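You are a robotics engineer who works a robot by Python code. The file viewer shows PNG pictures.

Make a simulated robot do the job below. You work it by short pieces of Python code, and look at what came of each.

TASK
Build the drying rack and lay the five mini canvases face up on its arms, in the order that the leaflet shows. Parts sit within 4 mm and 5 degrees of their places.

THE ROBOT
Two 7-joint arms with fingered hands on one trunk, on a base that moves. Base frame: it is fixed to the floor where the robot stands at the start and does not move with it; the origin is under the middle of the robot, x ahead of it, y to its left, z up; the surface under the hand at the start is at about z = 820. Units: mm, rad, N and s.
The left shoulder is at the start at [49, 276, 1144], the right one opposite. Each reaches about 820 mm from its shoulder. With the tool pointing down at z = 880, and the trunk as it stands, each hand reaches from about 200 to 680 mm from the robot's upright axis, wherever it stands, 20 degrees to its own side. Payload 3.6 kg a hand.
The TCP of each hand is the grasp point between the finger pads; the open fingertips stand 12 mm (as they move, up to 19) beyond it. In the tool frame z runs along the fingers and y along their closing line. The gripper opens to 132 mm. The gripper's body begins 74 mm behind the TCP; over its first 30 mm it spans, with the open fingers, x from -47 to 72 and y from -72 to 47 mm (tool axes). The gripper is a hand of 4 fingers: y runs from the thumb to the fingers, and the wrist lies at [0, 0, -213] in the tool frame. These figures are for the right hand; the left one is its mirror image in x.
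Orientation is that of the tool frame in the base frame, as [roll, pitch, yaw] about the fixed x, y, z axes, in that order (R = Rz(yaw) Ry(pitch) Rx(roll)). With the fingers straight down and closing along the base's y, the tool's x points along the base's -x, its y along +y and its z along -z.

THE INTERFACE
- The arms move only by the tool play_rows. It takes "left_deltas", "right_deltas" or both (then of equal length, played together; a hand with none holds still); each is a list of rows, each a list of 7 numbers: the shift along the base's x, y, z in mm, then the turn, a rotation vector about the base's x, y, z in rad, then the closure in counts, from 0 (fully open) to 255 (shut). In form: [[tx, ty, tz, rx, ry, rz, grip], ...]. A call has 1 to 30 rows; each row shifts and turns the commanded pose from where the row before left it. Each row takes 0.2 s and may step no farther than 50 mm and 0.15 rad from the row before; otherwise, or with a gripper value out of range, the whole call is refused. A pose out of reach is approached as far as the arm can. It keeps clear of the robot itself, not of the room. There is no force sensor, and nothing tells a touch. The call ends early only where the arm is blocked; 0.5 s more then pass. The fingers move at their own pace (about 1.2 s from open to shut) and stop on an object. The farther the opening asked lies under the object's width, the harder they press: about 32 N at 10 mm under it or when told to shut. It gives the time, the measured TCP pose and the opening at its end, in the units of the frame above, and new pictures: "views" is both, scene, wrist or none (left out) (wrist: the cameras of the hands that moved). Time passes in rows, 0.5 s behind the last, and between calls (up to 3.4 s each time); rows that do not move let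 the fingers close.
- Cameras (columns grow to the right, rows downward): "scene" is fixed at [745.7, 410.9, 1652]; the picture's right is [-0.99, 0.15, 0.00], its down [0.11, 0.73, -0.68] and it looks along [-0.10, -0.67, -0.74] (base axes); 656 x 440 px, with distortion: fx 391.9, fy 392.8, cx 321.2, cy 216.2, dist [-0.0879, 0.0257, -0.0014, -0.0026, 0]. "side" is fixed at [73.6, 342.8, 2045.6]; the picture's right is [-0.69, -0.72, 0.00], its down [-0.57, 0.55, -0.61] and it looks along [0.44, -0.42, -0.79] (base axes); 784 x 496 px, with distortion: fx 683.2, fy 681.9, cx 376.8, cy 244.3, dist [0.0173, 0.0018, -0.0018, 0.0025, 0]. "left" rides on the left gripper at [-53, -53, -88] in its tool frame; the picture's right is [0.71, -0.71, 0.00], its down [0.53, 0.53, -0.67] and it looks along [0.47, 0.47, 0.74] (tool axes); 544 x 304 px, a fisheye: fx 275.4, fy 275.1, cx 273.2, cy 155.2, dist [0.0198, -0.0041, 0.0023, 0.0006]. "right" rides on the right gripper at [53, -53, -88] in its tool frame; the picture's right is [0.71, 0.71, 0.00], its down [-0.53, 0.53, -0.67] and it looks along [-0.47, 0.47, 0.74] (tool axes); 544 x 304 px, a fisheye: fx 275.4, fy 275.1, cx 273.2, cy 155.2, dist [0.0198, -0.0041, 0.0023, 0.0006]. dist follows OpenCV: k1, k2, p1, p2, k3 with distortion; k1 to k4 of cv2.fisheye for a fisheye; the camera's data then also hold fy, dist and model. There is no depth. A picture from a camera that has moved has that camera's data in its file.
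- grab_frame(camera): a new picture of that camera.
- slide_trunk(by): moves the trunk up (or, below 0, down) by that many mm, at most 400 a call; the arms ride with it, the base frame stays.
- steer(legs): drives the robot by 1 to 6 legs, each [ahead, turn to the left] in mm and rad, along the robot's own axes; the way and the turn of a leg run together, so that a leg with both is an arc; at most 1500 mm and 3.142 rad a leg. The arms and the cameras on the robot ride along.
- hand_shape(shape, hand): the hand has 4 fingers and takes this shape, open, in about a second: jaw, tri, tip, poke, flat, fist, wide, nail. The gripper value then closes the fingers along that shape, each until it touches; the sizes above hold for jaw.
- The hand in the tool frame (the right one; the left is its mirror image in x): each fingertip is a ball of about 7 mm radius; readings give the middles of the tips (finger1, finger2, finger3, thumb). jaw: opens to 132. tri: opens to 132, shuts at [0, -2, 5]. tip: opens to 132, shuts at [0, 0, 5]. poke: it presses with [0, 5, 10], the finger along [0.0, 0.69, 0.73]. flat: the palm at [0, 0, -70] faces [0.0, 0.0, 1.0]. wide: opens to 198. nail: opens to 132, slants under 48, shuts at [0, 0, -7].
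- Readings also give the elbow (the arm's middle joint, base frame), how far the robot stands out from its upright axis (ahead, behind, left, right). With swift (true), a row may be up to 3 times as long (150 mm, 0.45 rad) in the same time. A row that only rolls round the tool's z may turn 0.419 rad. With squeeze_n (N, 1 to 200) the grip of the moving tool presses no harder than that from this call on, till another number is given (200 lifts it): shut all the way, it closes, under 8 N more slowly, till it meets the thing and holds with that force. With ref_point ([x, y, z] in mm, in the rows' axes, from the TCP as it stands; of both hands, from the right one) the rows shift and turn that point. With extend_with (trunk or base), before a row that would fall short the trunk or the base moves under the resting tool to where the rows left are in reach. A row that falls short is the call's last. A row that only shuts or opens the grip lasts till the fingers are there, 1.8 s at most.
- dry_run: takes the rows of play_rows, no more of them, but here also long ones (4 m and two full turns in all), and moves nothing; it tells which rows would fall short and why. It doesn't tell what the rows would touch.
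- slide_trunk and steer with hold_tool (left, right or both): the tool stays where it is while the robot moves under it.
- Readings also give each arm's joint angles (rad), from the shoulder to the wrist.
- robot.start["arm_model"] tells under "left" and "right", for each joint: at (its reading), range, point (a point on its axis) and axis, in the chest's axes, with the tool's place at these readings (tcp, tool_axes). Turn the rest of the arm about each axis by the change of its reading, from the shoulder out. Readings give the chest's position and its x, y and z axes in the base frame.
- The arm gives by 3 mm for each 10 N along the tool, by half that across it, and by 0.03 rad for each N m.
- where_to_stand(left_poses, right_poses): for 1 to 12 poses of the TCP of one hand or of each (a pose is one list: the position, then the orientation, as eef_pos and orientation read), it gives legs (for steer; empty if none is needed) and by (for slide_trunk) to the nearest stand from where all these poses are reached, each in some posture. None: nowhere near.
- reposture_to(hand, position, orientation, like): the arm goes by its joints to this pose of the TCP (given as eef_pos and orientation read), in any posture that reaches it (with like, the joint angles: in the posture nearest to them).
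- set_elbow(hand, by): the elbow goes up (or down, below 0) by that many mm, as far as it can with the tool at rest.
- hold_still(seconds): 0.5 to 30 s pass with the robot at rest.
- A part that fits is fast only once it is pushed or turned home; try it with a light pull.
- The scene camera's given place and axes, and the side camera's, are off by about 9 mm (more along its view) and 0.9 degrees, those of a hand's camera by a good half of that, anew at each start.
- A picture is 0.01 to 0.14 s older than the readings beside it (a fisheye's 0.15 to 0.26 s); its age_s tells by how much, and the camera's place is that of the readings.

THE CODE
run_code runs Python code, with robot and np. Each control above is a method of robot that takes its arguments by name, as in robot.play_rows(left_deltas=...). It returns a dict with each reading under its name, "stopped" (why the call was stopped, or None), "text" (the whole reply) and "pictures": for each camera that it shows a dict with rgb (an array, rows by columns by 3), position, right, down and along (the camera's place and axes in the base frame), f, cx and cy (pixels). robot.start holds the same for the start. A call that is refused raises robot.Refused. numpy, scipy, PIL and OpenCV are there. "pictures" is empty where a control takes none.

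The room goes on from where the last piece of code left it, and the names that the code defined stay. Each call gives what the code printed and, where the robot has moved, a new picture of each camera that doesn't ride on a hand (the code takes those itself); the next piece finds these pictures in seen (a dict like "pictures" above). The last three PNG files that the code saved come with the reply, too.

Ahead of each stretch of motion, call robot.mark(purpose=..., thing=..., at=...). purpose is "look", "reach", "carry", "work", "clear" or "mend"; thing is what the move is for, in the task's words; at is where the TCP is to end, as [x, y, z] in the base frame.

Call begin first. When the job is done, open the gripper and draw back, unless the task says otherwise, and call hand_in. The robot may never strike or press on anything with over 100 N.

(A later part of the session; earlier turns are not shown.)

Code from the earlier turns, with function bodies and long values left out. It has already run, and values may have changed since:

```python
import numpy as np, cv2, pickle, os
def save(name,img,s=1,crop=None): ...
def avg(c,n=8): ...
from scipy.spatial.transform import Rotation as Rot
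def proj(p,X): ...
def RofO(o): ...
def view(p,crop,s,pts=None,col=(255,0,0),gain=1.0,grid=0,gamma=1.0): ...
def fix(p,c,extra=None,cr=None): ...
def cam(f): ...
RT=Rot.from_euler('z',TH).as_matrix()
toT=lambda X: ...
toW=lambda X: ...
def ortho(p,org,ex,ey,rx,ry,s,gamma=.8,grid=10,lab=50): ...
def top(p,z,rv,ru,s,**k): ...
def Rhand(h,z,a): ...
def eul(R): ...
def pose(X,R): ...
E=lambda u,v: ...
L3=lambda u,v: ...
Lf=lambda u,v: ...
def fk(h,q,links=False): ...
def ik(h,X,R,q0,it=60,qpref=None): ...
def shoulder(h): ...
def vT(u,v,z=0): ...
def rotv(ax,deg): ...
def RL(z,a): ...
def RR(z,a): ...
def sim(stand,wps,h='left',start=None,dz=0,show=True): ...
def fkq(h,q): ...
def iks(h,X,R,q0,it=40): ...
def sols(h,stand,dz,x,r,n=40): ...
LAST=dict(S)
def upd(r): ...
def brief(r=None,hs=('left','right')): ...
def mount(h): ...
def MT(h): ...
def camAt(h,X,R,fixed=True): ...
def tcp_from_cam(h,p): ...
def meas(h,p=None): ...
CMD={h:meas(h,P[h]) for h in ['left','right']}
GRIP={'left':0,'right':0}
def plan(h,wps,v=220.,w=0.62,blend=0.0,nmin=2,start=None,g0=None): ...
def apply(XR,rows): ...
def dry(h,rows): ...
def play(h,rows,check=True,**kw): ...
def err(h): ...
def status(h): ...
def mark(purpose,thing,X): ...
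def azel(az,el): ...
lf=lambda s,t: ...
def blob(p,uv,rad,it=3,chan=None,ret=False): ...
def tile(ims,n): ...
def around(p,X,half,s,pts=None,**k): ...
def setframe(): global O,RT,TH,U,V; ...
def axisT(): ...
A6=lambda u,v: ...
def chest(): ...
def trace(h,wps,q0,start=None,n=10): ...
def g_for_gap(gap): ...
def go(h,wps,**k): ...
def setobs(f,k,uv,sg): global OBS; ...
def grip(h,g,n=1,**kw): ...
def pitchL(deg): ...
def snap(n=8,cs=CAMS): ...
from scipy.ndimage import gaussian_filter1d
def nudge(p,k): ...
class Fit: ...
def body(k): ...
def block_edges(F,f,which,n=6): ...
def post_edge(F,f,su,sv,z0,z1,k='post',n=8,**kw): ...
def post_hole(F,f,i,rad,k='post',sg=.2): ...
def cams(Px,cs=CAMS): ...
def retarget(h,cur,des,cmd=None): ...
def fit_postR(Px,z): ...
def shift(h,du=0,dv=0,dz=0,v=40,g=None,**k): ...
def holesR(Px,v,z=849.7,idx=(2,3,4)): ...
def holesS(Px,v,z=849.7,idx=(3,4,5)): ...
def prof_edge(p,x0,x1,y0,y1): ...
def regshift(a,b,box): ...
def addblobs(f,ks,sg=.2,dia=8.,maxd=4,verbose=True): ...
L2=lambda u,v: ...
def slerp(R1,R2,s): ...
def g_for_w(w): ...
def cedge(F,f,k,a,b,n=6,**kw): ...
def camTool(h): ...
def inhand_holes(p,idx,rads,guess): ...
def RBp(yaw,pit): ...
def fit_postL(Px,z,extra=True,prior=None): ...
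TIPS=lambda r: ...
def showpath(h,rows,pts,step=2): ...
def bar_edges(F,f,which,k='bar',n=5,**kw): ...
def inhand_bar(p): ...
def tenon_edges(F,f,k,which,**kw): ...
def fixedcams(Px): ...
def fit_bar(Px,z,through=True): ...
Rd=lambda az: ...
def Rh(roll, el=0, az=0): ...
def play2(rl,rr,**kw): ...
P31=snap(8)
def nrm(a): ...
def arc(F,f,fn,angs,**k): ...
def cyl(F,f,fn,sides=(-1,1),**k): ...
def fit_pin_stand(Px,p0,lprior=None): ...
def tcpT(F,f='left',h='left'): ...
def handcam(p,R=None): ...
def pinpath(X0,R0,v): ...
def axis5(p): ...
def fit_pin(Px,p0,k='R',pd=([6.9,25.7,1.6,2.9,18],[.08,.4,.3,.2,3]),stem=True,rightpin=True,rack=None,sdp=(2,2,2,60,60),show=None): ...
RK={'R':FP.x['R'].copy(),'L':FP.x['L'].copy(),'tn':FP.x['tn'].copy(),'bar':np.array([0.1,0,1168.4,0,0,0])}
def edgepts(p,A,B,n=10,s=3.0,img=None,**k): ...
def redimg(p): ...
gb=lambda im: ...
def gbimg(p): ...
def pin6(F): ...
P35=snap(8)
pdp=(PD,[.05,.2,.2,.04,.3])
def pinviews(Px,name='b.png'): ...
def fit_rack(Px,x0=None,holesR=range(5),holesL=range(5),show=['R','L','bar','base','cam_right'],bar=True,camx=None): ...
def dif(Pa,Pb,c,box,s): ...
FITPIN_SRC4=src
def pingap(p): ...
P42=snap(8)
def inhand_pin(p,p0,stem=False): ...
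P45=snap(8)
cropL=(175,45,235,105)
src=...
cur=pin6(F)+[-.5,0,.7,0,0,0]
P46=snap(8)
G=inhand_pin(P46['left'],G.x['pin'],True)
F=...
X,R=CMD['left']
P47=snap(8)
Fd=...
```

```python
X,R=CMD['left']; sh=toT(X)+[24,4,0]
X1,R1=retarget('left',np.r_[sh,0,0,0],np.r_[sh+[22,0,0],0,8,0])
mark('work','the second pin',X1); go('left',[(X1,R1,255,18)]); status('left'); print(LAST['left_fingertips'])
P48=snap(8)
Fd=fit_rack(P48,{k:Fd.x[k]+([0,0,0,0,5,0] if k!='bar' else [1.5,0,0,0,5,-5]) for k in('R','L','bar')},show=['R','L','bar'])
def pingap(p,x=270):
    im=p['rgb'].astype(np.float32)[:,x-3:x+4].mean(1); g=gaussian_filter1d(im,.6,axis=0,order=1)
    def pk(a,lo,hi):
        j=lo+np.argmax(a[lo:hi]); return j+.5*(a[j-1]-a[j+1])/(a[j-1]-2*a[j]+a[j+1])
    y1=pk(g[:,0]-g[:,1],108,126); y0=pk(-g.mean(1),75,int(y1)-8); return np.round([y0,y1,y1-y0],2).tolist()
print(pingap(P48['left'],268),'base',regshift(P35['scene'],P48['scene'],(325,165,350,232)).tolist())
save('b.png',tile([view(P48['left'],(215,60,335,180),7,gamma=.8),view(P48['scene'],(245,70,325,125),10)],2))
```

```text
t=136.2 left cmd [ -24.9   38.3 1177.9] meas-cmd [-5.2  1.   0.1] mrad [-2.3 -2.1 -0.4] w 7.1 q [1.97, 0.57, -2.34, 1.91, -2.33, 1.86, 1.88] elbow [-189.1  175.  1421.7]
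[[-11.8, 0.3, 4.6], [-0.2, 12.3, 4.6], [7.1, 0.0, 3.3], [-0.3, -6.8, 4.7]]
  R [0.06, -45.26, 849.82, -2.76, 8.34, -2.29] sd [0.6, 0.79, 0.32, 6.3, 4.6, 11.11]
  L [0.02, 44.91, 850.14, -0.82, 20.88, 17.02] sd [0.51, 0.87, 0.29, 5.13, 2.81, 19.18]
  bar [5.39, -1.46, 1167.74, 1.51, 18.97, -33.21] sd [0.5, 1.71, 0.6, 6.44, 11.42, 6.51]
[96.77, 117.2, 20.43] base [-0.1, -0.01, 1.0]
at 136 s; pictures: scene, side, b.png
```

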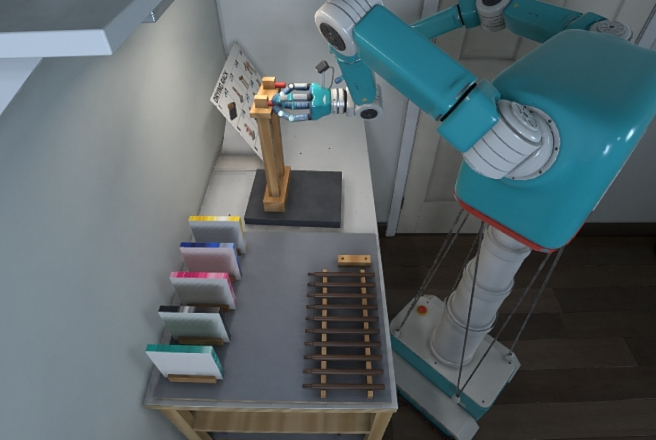

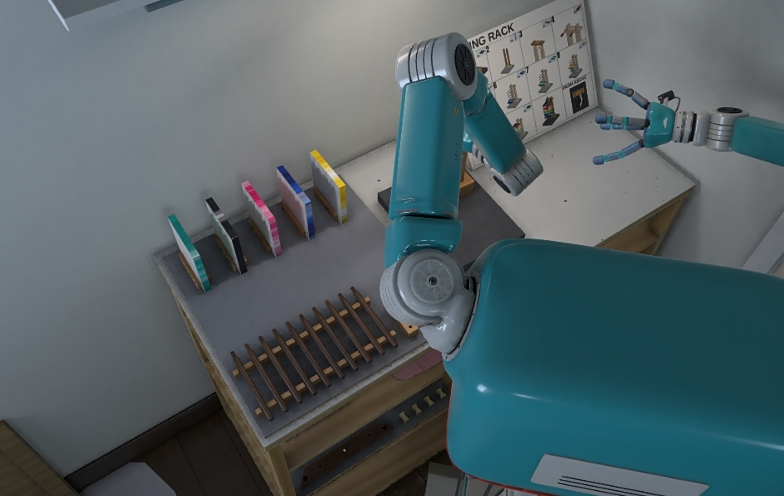

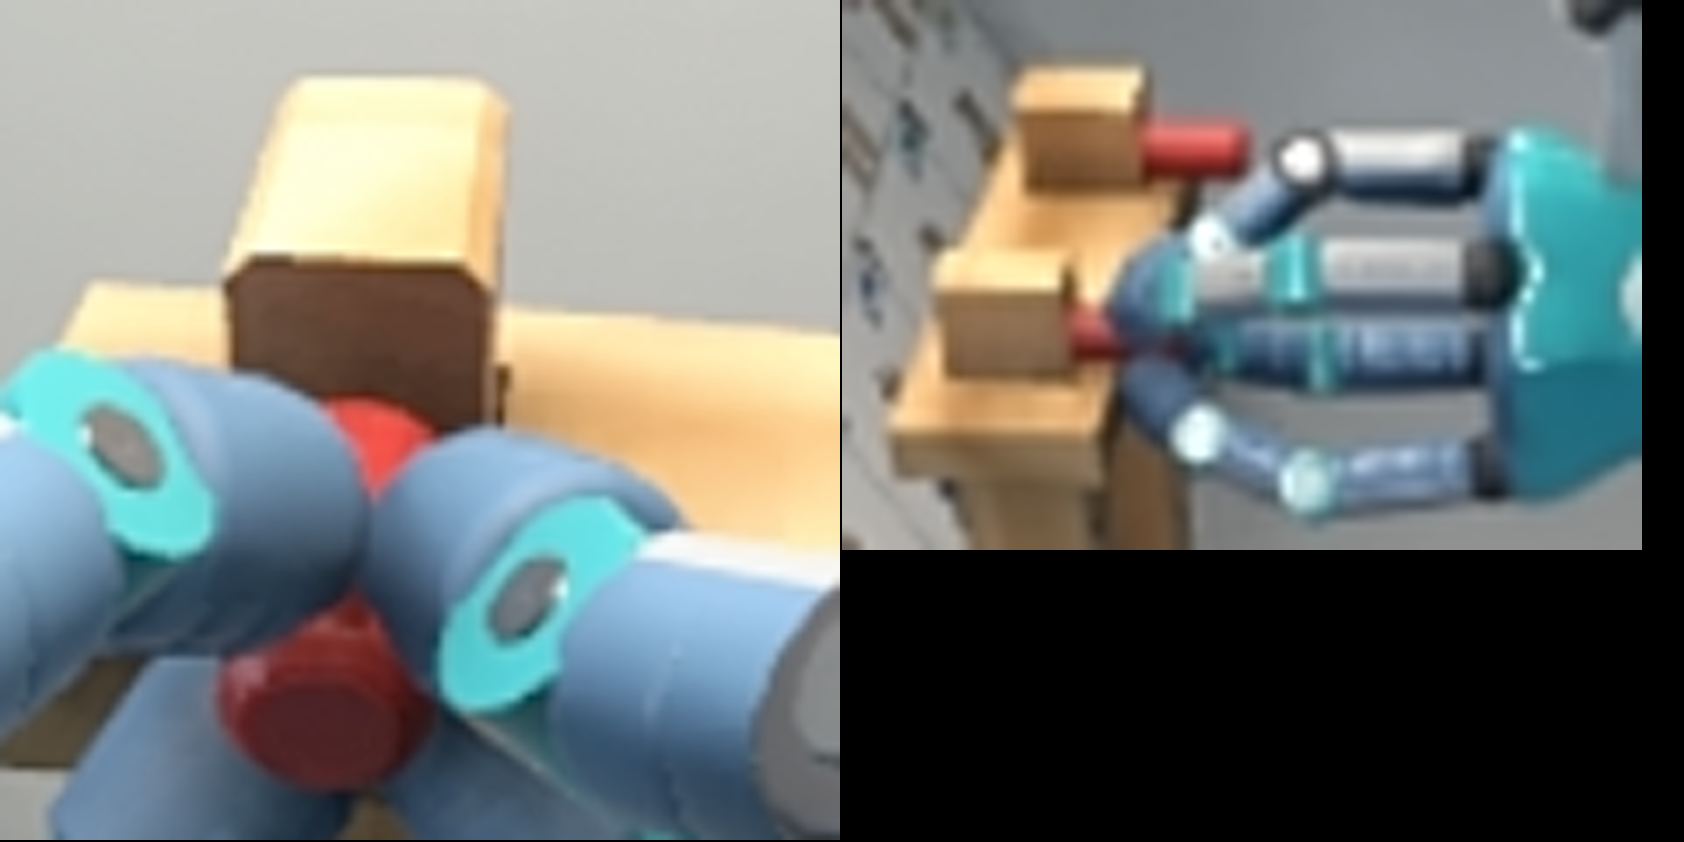

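```python
shift('left',du=2.5,v=10); status('left'); p=avg('left',6); print(pingap(p,268))
X,R=CMD['left']; sh=toT(X)+[23.5,4,0]
Xp,Rp_=retarget('left',np.r_[sh,0,12,0],np.r_[sh+[-24,0,-.4],0,-10,0])
go('left',[(Xp,Rp_,255,30)]); status('left')
P49=snap(8); print(pingap(P49['left'],268),'base',regshift(P35['scene'],P49['scene'],(325,165,350,232)).tolist())
Fd=fit_rack(P49,{'L':RK['L']+[0,0,0,0,-12,0],'R':RK['R']+[0,0,0,0,-4,0],'bar':RK['bar']+[-3,0,0,0,-10,30]},show=['R','L','bar'])
save('b.png',tile([view(P49['left'],(215,60,335,180),7,gamma=.8),view(P49['scene'],(245,70,325,125),10)],2))
save('a.png',tile([top(fix(P31['left'],'left'),847,(600,270),(-95,-290),2.6),top(fix(P42['left'],'left'),847,(600,270),(-95,-290),2.6),top(fixedcams(P49)['scene'],847,(600,270),(-95,-290),2.6),top(fixedcams(P49)['side'],847,(600,270),(-95,-290),2.6)],2))
```

```text
t=137.3 left cmd [ -22.4   38.3 1177.9] meas-cmd [-7.2  1.3  0.2] mrad [-0.2 -1.4 -0.1] w 7.2 q [1.97, 0.57, -2.34, 1.9, -2.33, 1.86, 1.88] elbow [-187.8  175.3 1417.2]
[96.96, 117.86, 20.9]
t=139.0 left cmd [ -46.4   38.3 1176.9] meas-cmd [3.6 2.1 0.2] mrad [-0.1  0.2  0.6] w 7.0 q [1.97, 0.54, -2.33, 1.94, -2.31, 1.92, 1.91] elbow [-192.5  169.5 1418. ]
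[95.84, 116.17, 20.33] base [-0.12, -0.01, 1.0]
  R [-0.02, -45.35, 849.68, -3.38, -2.75, 1.5] sd [0.6, 0.8, 0.32, 6.29, 4.5, 10.9]
  L [0.97, 44.81, 850.03, 1.67, -20.72, -7.58] sd [0.51, 0.87, 0.29, 5.44, 2.81, 17.73]
  bar [-3.58, -1.1, 1168.04, 1.59, -13.5, 40.05] sd [0.43, 1.7, 0.58, 6.53, 11.2, 5.75]
at 139 s; pictures: scene, side, b.png, a.png
```

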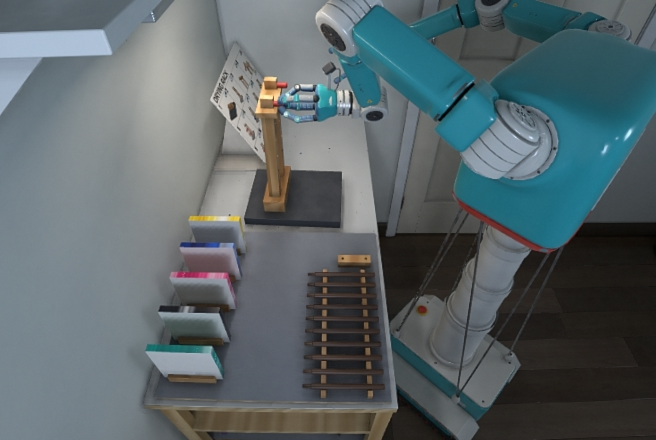

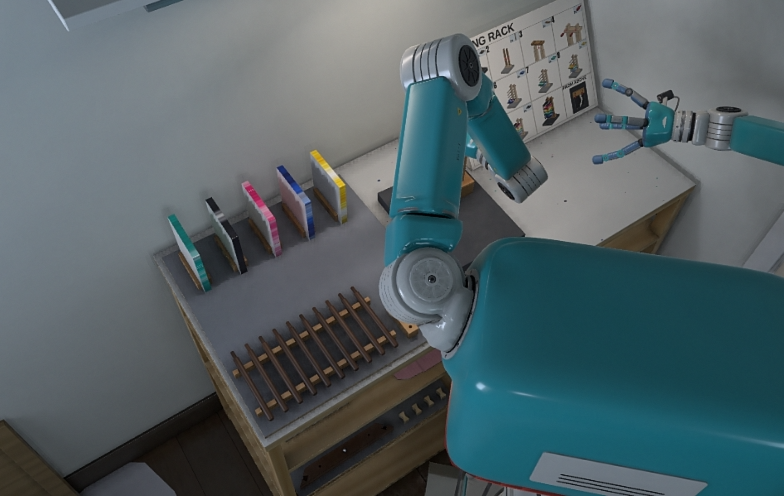

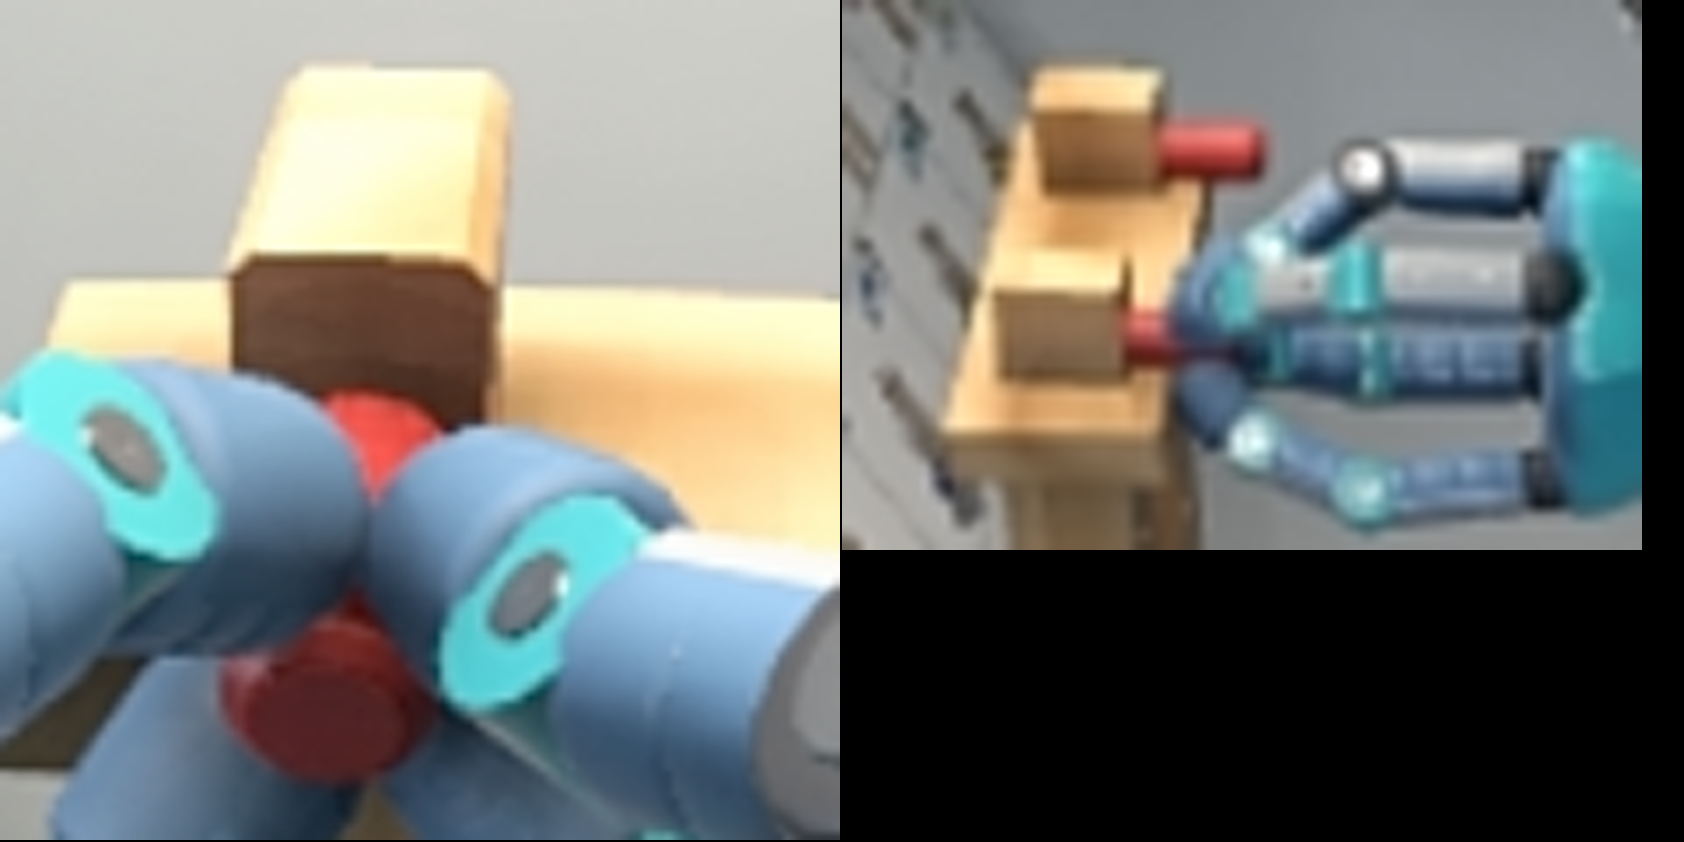

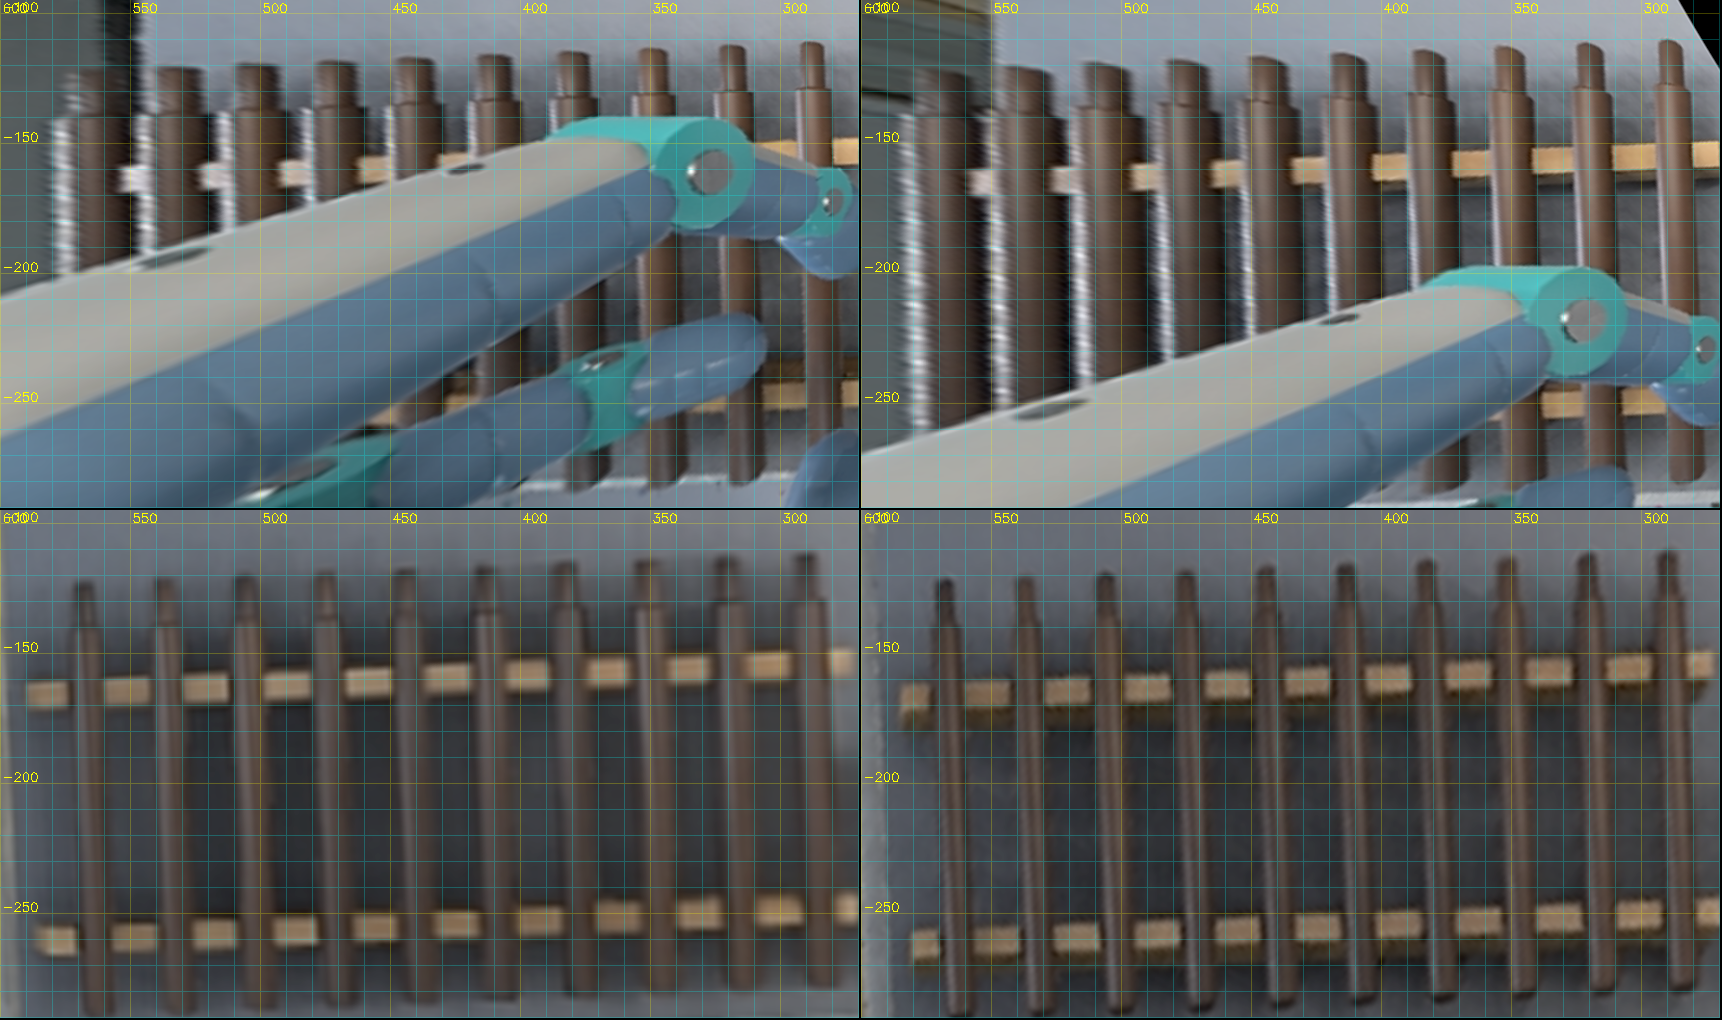

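```python
cs={'a':fix(P31['left'],'left'),'b':fix(P42['left'],'left')}; cs.update(fixedcams(P49))
pri={'ad':([6,4,166.5,17.5],[.3,.3,1.5,1.5]),'z':([847],[1.5])}
for i in range(10): pri[f'a{i}']=([-111.5-1.2*i,290+30.85*i,40],[2,2,15])
FA=Fit(cs,pri,campri={'a':(.6,2),'b':(.6,2),'scene':(1,1),'side':(1,1)})
def armP(i): return lambda x,s:np.r_[x[f'a{i}'][:2],x['z'][0]]-s*nrm([1,x[f'a{i}'][2]*1e-3,0])
for i in range(10):
    Pq=armP(i); ax=lambda x,i=i:nrm([1,x[f'a{i}'][2]*1e-3,0]); D=lambda x:x['ad']
    for f in('scene','side'):
        cyl(FA,f,lambda x,Pq=Pq:(Pq(x,20),Pq(x,36),D(x)[0]),n=3,minstr=2); cyl(FA,f,lambda x,Pq=Pq:(Pq(x,55),Pq(x,128),D(x)[0]),n=6,minstr=1.5); cyl(FA,f,lambda x,Pq=Pq:(Pq(x,150),Pq(x,163),D(x)[0]),n=3,minstr=2)
        arc(FA,f,lambda x,Pq=Pq,ax=ax:(Pq(x,0),ax(x),D(x)[1]-.5),[0] if f=='side' else [0],sg=.6,minstr=2)
    arc(FA,'scene',lambda x,Pq=Pq,ax=ax:(Pq(x,D(x)[2]),ax(x),D(x)[0]-.5),[0],sg=.6,minstr=2)
    if i<5:
        for f in 'ab':
            cyl(FA,f,lambda x,Pq=Pq:(Pq(x,3),Pq(x,12),D(x)[1]),n=3,minstr=2)
            if i<3: cyl(FA,f,lambda x,Pq=Pq:(Pq(x,20),Pq(x,29),D(x)[0]),n=3,minstr=2)
            arc(FA,f,lambda x,Pq=Pq,ax=ax:(Pq(x,.4),ax(x),D(x)[1]-.2),[-30,0,30],sg=.5)
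            arc(FA,f,lambda x,Pq=Pq,ax=ax:(Pq(x,D(x)[3]),ax(x),D(x)[0]),[-30,0,30],sg=.5,minstr=1.5)
FA.solve(searches=(3,2,1.5),show=['ad','z']+[f'a{i}' for i in range(10)])
save('a.png',FA.draw('a',(70,40,200,180),9))
```

```text
ad [4.29, 3.81, 167.43, 18.4] sd [0.04, 0.04, 0.59, 0.13]
  z [846.04] sd [0.63]
  a0 [-111.09, 289.46, 42.89] sd [0.42, 0.37, 2.39]
  a1 [-112.32, 320.57, 43.87] sd [0.42, 0.4, 2.19]
  a2 [-113.61, 351.61, 43.28] sd [0.43, 0.44, 2.13]
  a3 [-114.87, 382.47, 42.34] sd [0.45, 0.48, 2.31]
  a4 [-116.14, 413.44, 39.99] sd [0.47, 0.51, 2.46]
  a5 [-117.34, 444.68, 45.16] sd [0.85, 0.5, 2.77]
  a6 [-118.53, 475.58, 41.49] sd [0.85, 0.49, 2.61]
  a7 [-119.64, 506.5, 41.07] sd [0.84, 0.5, 2.62]
  a8 [-121.18, 537.56, 42.49] sd [0.85, 0.5, 2.63]
  a9 [-122.36, 568.71, 43.68] sd [0.84, 0.51, 2.7]
at 139 s; pictures: a.png
```

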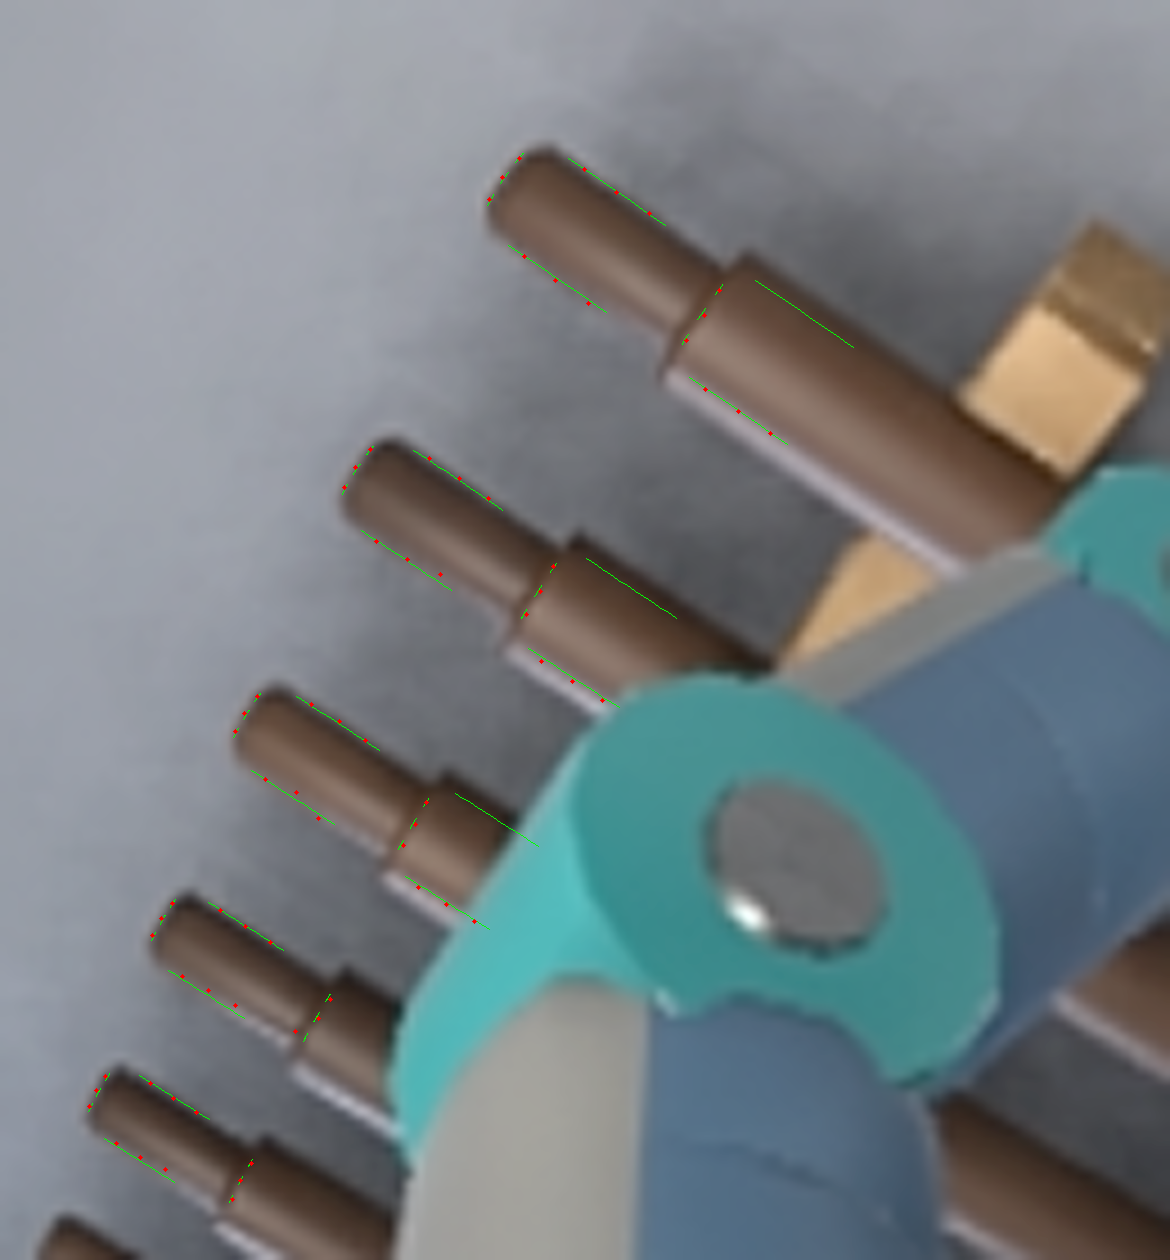

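```python
AYAW=.0415; AD=np.array([5.8,3.9,167,18.3])
def armtip(i): return np.array([-111.2-1.27*i,289.8+31.0*i,846.5])
adir=nrm([1,AYAW,0]); DG=105.
def armgrasp(i): return armtip(i)-DG*adir+[0,0,4.3]
RA=Rd(-90+np.degrees(AYAW))
X0,R0=CMD['left']; g1=g_for_w(40); gA=g_for_w(28)
r1=[list(vT(2.5,0,0))+[0,0,0,255.],list(vT(2.5,0,0))+[0,0,0,255.],[0,0,0,0,0,0,g1]]
back=toW([-66,40,1179])
r2=plan('left',[(back,Rh(0,-4,2),g1)],v=70,g0=g1,start=apply(CMD['left'],r1))
S2=apply(CMD['left'],r1+r2); pre=toW(armgrasp(0)+[0,0,30])
wp=[(toW([-88,48,1184]),slerp(RA,Rh(0),.83),g1,150),(toW([-118,90,1120]),slerp(RA,Rh(0),.48),g1),(toW([-170,195,990]),slerp(RA,Rh(0),.1),gA),(toW(armgrasp(0)+[6,-8,58]),RA,gA),(pre,RA,gA,100)]
r3=plan('left',wp,v=230,blend=.15,start=S2,g0=g1)
for k,r in enumerate(r3): r[6]=g1 if k<6 else round(gA)
trace('left',[(str(i),w[0],w[1]) for i,w in enumerate(wp)],LAST['left_joint angles'],start=S2)
print(len(r2),len(r3),dry('left',r1+r2+r3))
mark('clear','the second pin',back); play('left',r1+r2)
mark('reach','the first arm',toW(armgrasp(0))); play('left',r3); status('left'); print(LAST['left_fingertips'])
P50=snap(8)
Fd=fit_rack(P50,show=['R','L','bar'])
c=cams(P50); pts=[toW(armtip(i)-s*adir) for i in range(3) for s in(0,18.3,105,167)]
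save('a.png',view(P50['left'],(0,0,544,304),3,proj(c['left'],np.array(pts)),gamma=.8))
save('b.png',tile([view(P50['right'],(165,5,235,85),9,gamma=.8),view(P50['scene'],(245,65,305,125),12)],2))
```

```text
0        [2.14, 0.7, -2.33, 2.28, -2.38, 1.69, 1.73] err 0.0 0.0 minmargin 0.14 elbow [-197.2  213.8 1473.2]
1        [2.28, 0.99, -2.52, 2.44, -2.46, 1.03, 1.18] err 0.0 0.0 minmargin 0.05 elbow [-185.4  310.6 1503.9]
2        [1.98, 1.26, -2.55, 2.36, -2.07, 0.66, 0.08] err 0.0 0.0 minmargin 0.02 elbow [-139.9  385.5 1429. ]
3        [1.65, 1.31, -2.55, 2.35, -2.28, 0.64, -0.02] err 0.0 0.0 minmargin 0.02 elbow [-122.4  409.3 1364. ]
4        [1.51, 1.28, -2.49, 2.31, -2.4, 0.64, 0.06] err 0.0 0.0 minmargin 0.03 elbow [-117.1  407.4 1336.8]
4 22 every row is in reach
t=146.3 left cmd [-216.1  285.4  880.8] meas-cmd [-1.  -0.1 -2.3] mrad [ 0.9 -1.9  0.7] w 28.5 q [1.28, 1.41, -2.18, 2.33, -2.3, 0.8, -0.14] elbow [-125.1  455.8 1310. ]
[[-20.3, 0.4, 5.6], [0.0, 21.5, 5.1], [20.9, 0.0, 4.8], [0.2, -20.8, 5.1]]
  R [0.06, -45.3, 849.77, -3.27, 6.28, 3.35] sd [0.61, 0.81, 0.32, 6.4, 4.65, 11.12]
  L [1.61, 45.82, 849.41, -10.32, 7.42, -7.01] sd [0.6, 0.94, 0.3, 5.72, 3.27, 18.45]
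  bar [0.77, -1.11, 1167.82, 2.23, 6.65, 9.41] sd [0.45, 1.7, 0.59, 6.46, 10.99, 5.91]
at 146 s; pictures: scene, side, a.png, b.png
```

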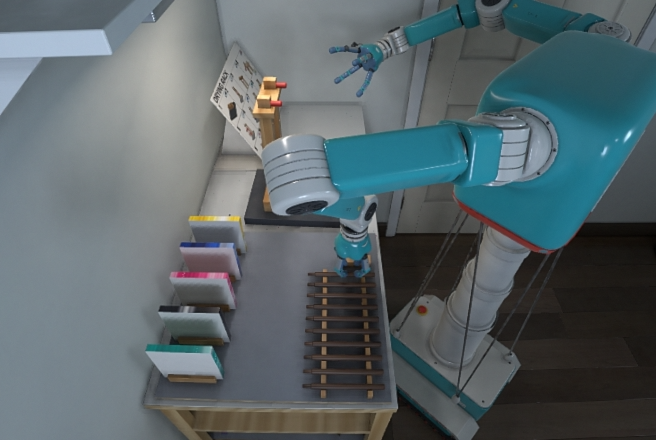

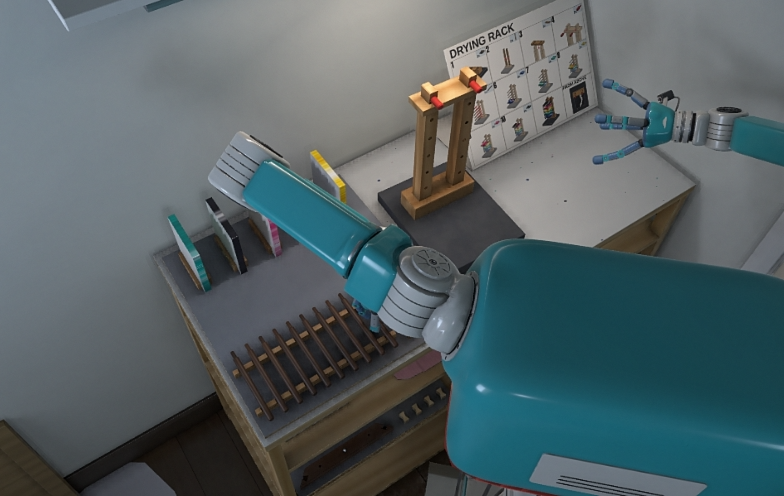

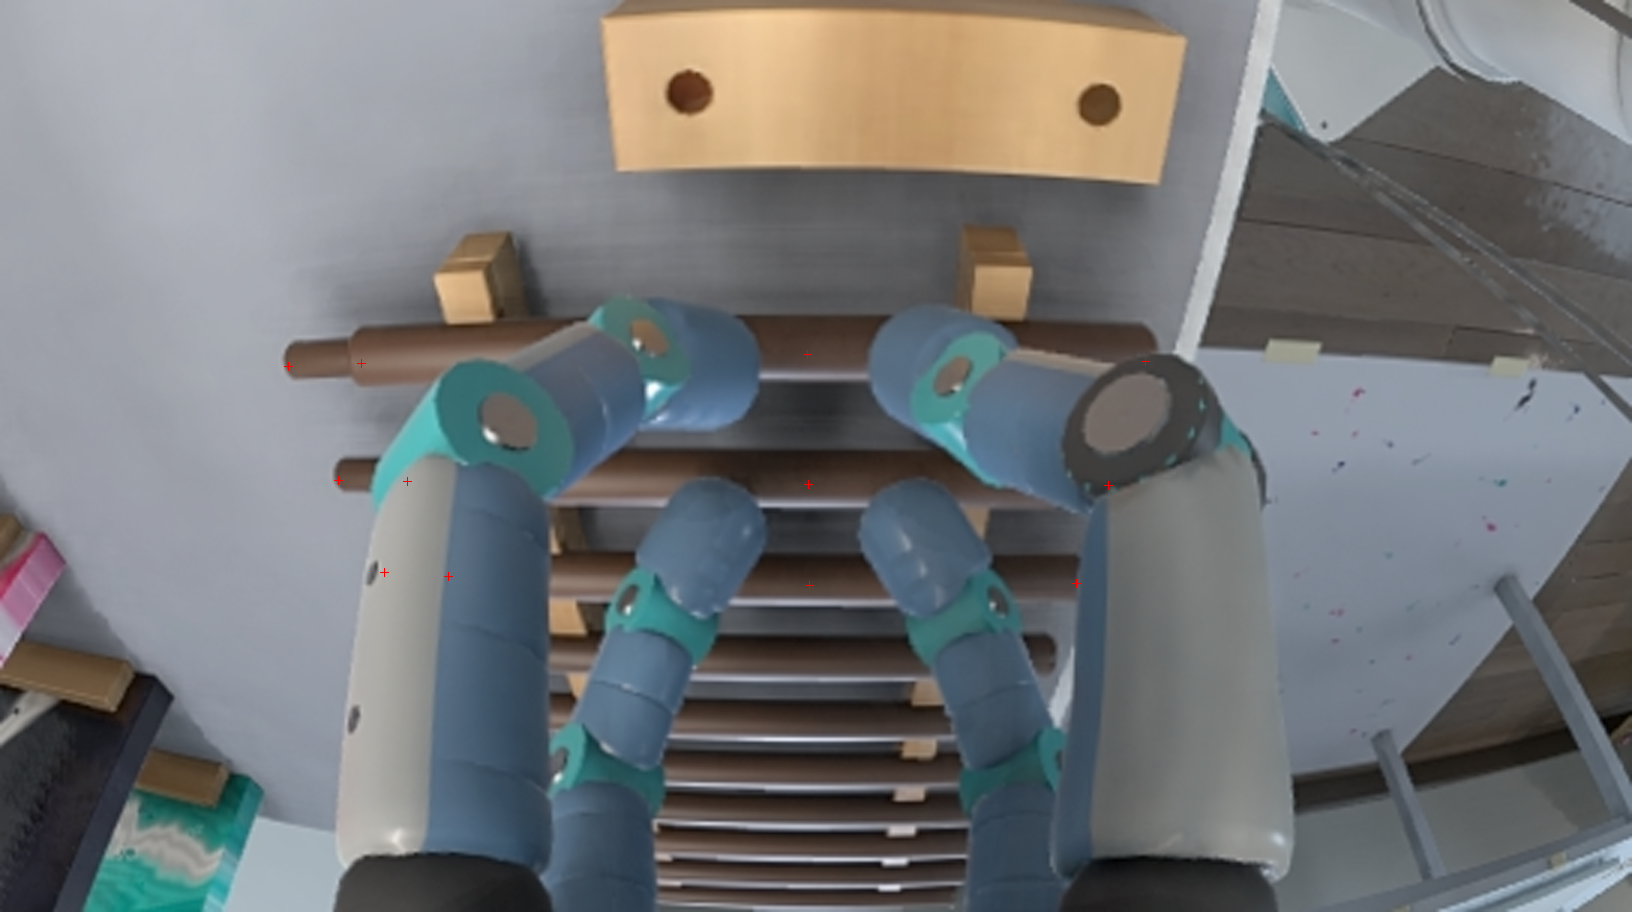

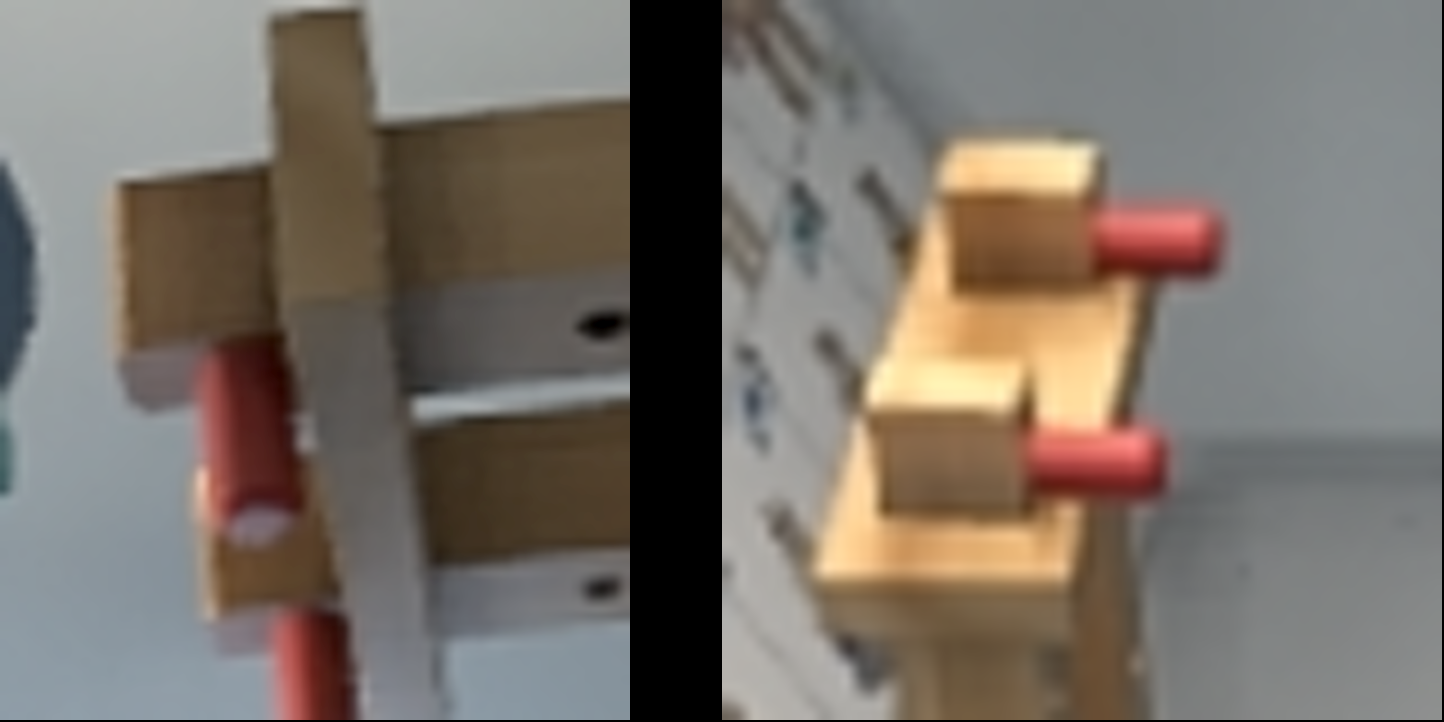

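```python
def fit_hover(p,i0,n=4,show=['ad','cam_left'],sd=(1.2,2.0),ad=None,x0=None):
    c=fix(p,'left'); F=Fit({'left':c},{'ad':ad or (AD,[.3,.2,1,.4])},campri={'left':sd})
    if x0 is not None: F.x['cam_left']=np.array(x0,float)
    D=lambda x:x['ad']; tc=toT(tcp_from_cam('left',p)[0]); s0=(armtip(i0)-tc)@adir
    for k,i in enumerate(range(i0,min(i0+n,10))):
        Pq=lambda s,i=i:armtip(i)-s*adir
        # far side: outer edge of the highlight (bright to dark), near side: dark rim
        cyl(F,'left',lambda x,Pq=Pq:(Pq(s0-6),Pq(s0+6),D(x)[0]),n=5,minstr=2,smax=3 if k<2 else 2)
        if k==0:
            cyl(F,'left',lambda x,Pq=Pq:(Pq(3),Pq(15),D(x)[1]),n=4,minstr=2); cyl(F,'left',lambda x,Pq=Pq:(Pq(21),Pq(34),D(x)[0]),n=4,minstr=2,sg=.6)
            arc(F,'left',lambda x,Pq=Pq:(Pq(.4),adir,D(x)[1]-.2),[-30,0,30],sg=.5)
    F.solve(searches=(4,2.5,1.5),show=show); X,R=tcpT(F); F.off=X-armgrasp(i0); print('tcp - grasp',F.off.round(2).tolist(),'rot',(Rot.from_matrix(R@RA.T).as_rotvec()@RT*1e3).round(1).tolist()); return F
F=fit_hover(P50['left'],0); F.report()
save('a.png',F.draw('left',(80,85,330,245),7))
```

```text
ad [5.83, 3.87, 167.0, 18.3] sd [0.04, 0.08, 1.0, 0.4]
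  cam_left [-0.72, 1.13, -0.56, -0.75, -0.35, -0.71] sd [0.53, 0.3, 0.38, 1.76, 1.87, 0.89]
tcp - grasp [-0.45, 0.56, 28.22] rot [0.6, -2.7, 1.9]
left0:5/-0.29 left1:5/0.14 left2:4/0.02 left3:4/0.05 left4:4/-0.36 left5:4/-0.11 left6:1/0.04 left7:1/0.00 left8:1/0.06 left9:5/0.06 left10:5/0.27 left11:5/0.18 left12:5/-0.25 left13:5/0.11 left14:5/-0.25
[]
at 146 s; pictures: a.png
```

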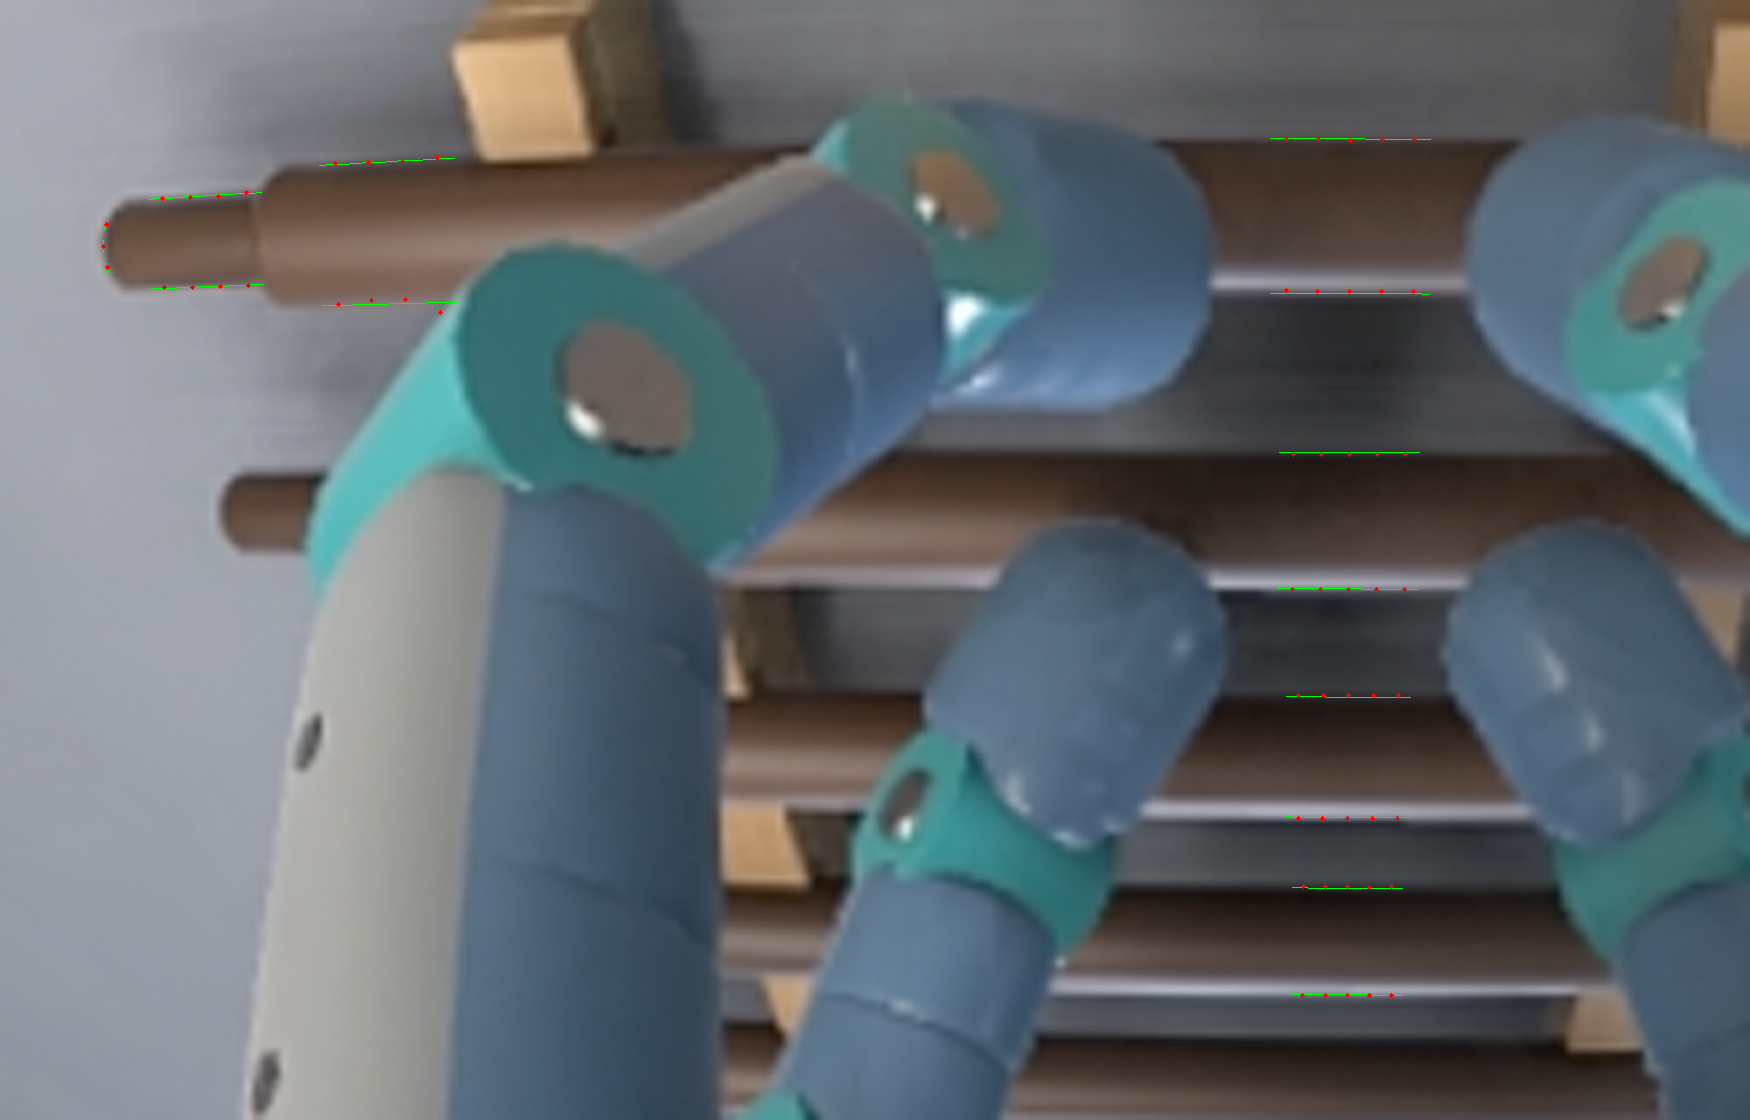

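```python
AD=F.x['ad'].copy()
X0,R0=CMD['left']
go('left',[(X0+vT(.3,-.6,-28.8),RA,GRIP['left'])],v=70); status('left'); print(LAST['left_fingertips'])
P51=snap(4,['left']); F=fit_hover(P51['left'],0,n=3)
save('a.png',F.draw('left',(40,85,400,265),5))
```

```text
t=147.4 left cmd [-215.8  284.8  852. ] meas-cmd [-0.8  0.5 -1. ] mrad [ 0.9 -1.4  0.4] w 28.5 q [1.19, 1.35, -2.15, 2.26, -2.36, 0.77, -0.1] elbow [-123.2  443.8 1288.7]
[[-20.3, 0.4, 5.6], [0.0, 21.5, 5.1], [20.9, 0.0, 4.8], [0.2, -20.8, 5.1]]
  ad [5.83, 3.88, 167.0, 18.3] sd [0.04, 0.07, 1.0, 0.4]
  cam_left [-1.15, -0.22, -0.12, -0.11, -0.59, -2.96] sd [0.55, 0.23, 0.42, 1.81, 1.9, 0.79]
tcp - grasp [0.1, 0.24, -0.26] rot [0.1, -3.5, 2.9]
at 147 s; pictures: scene, side, a.png
```

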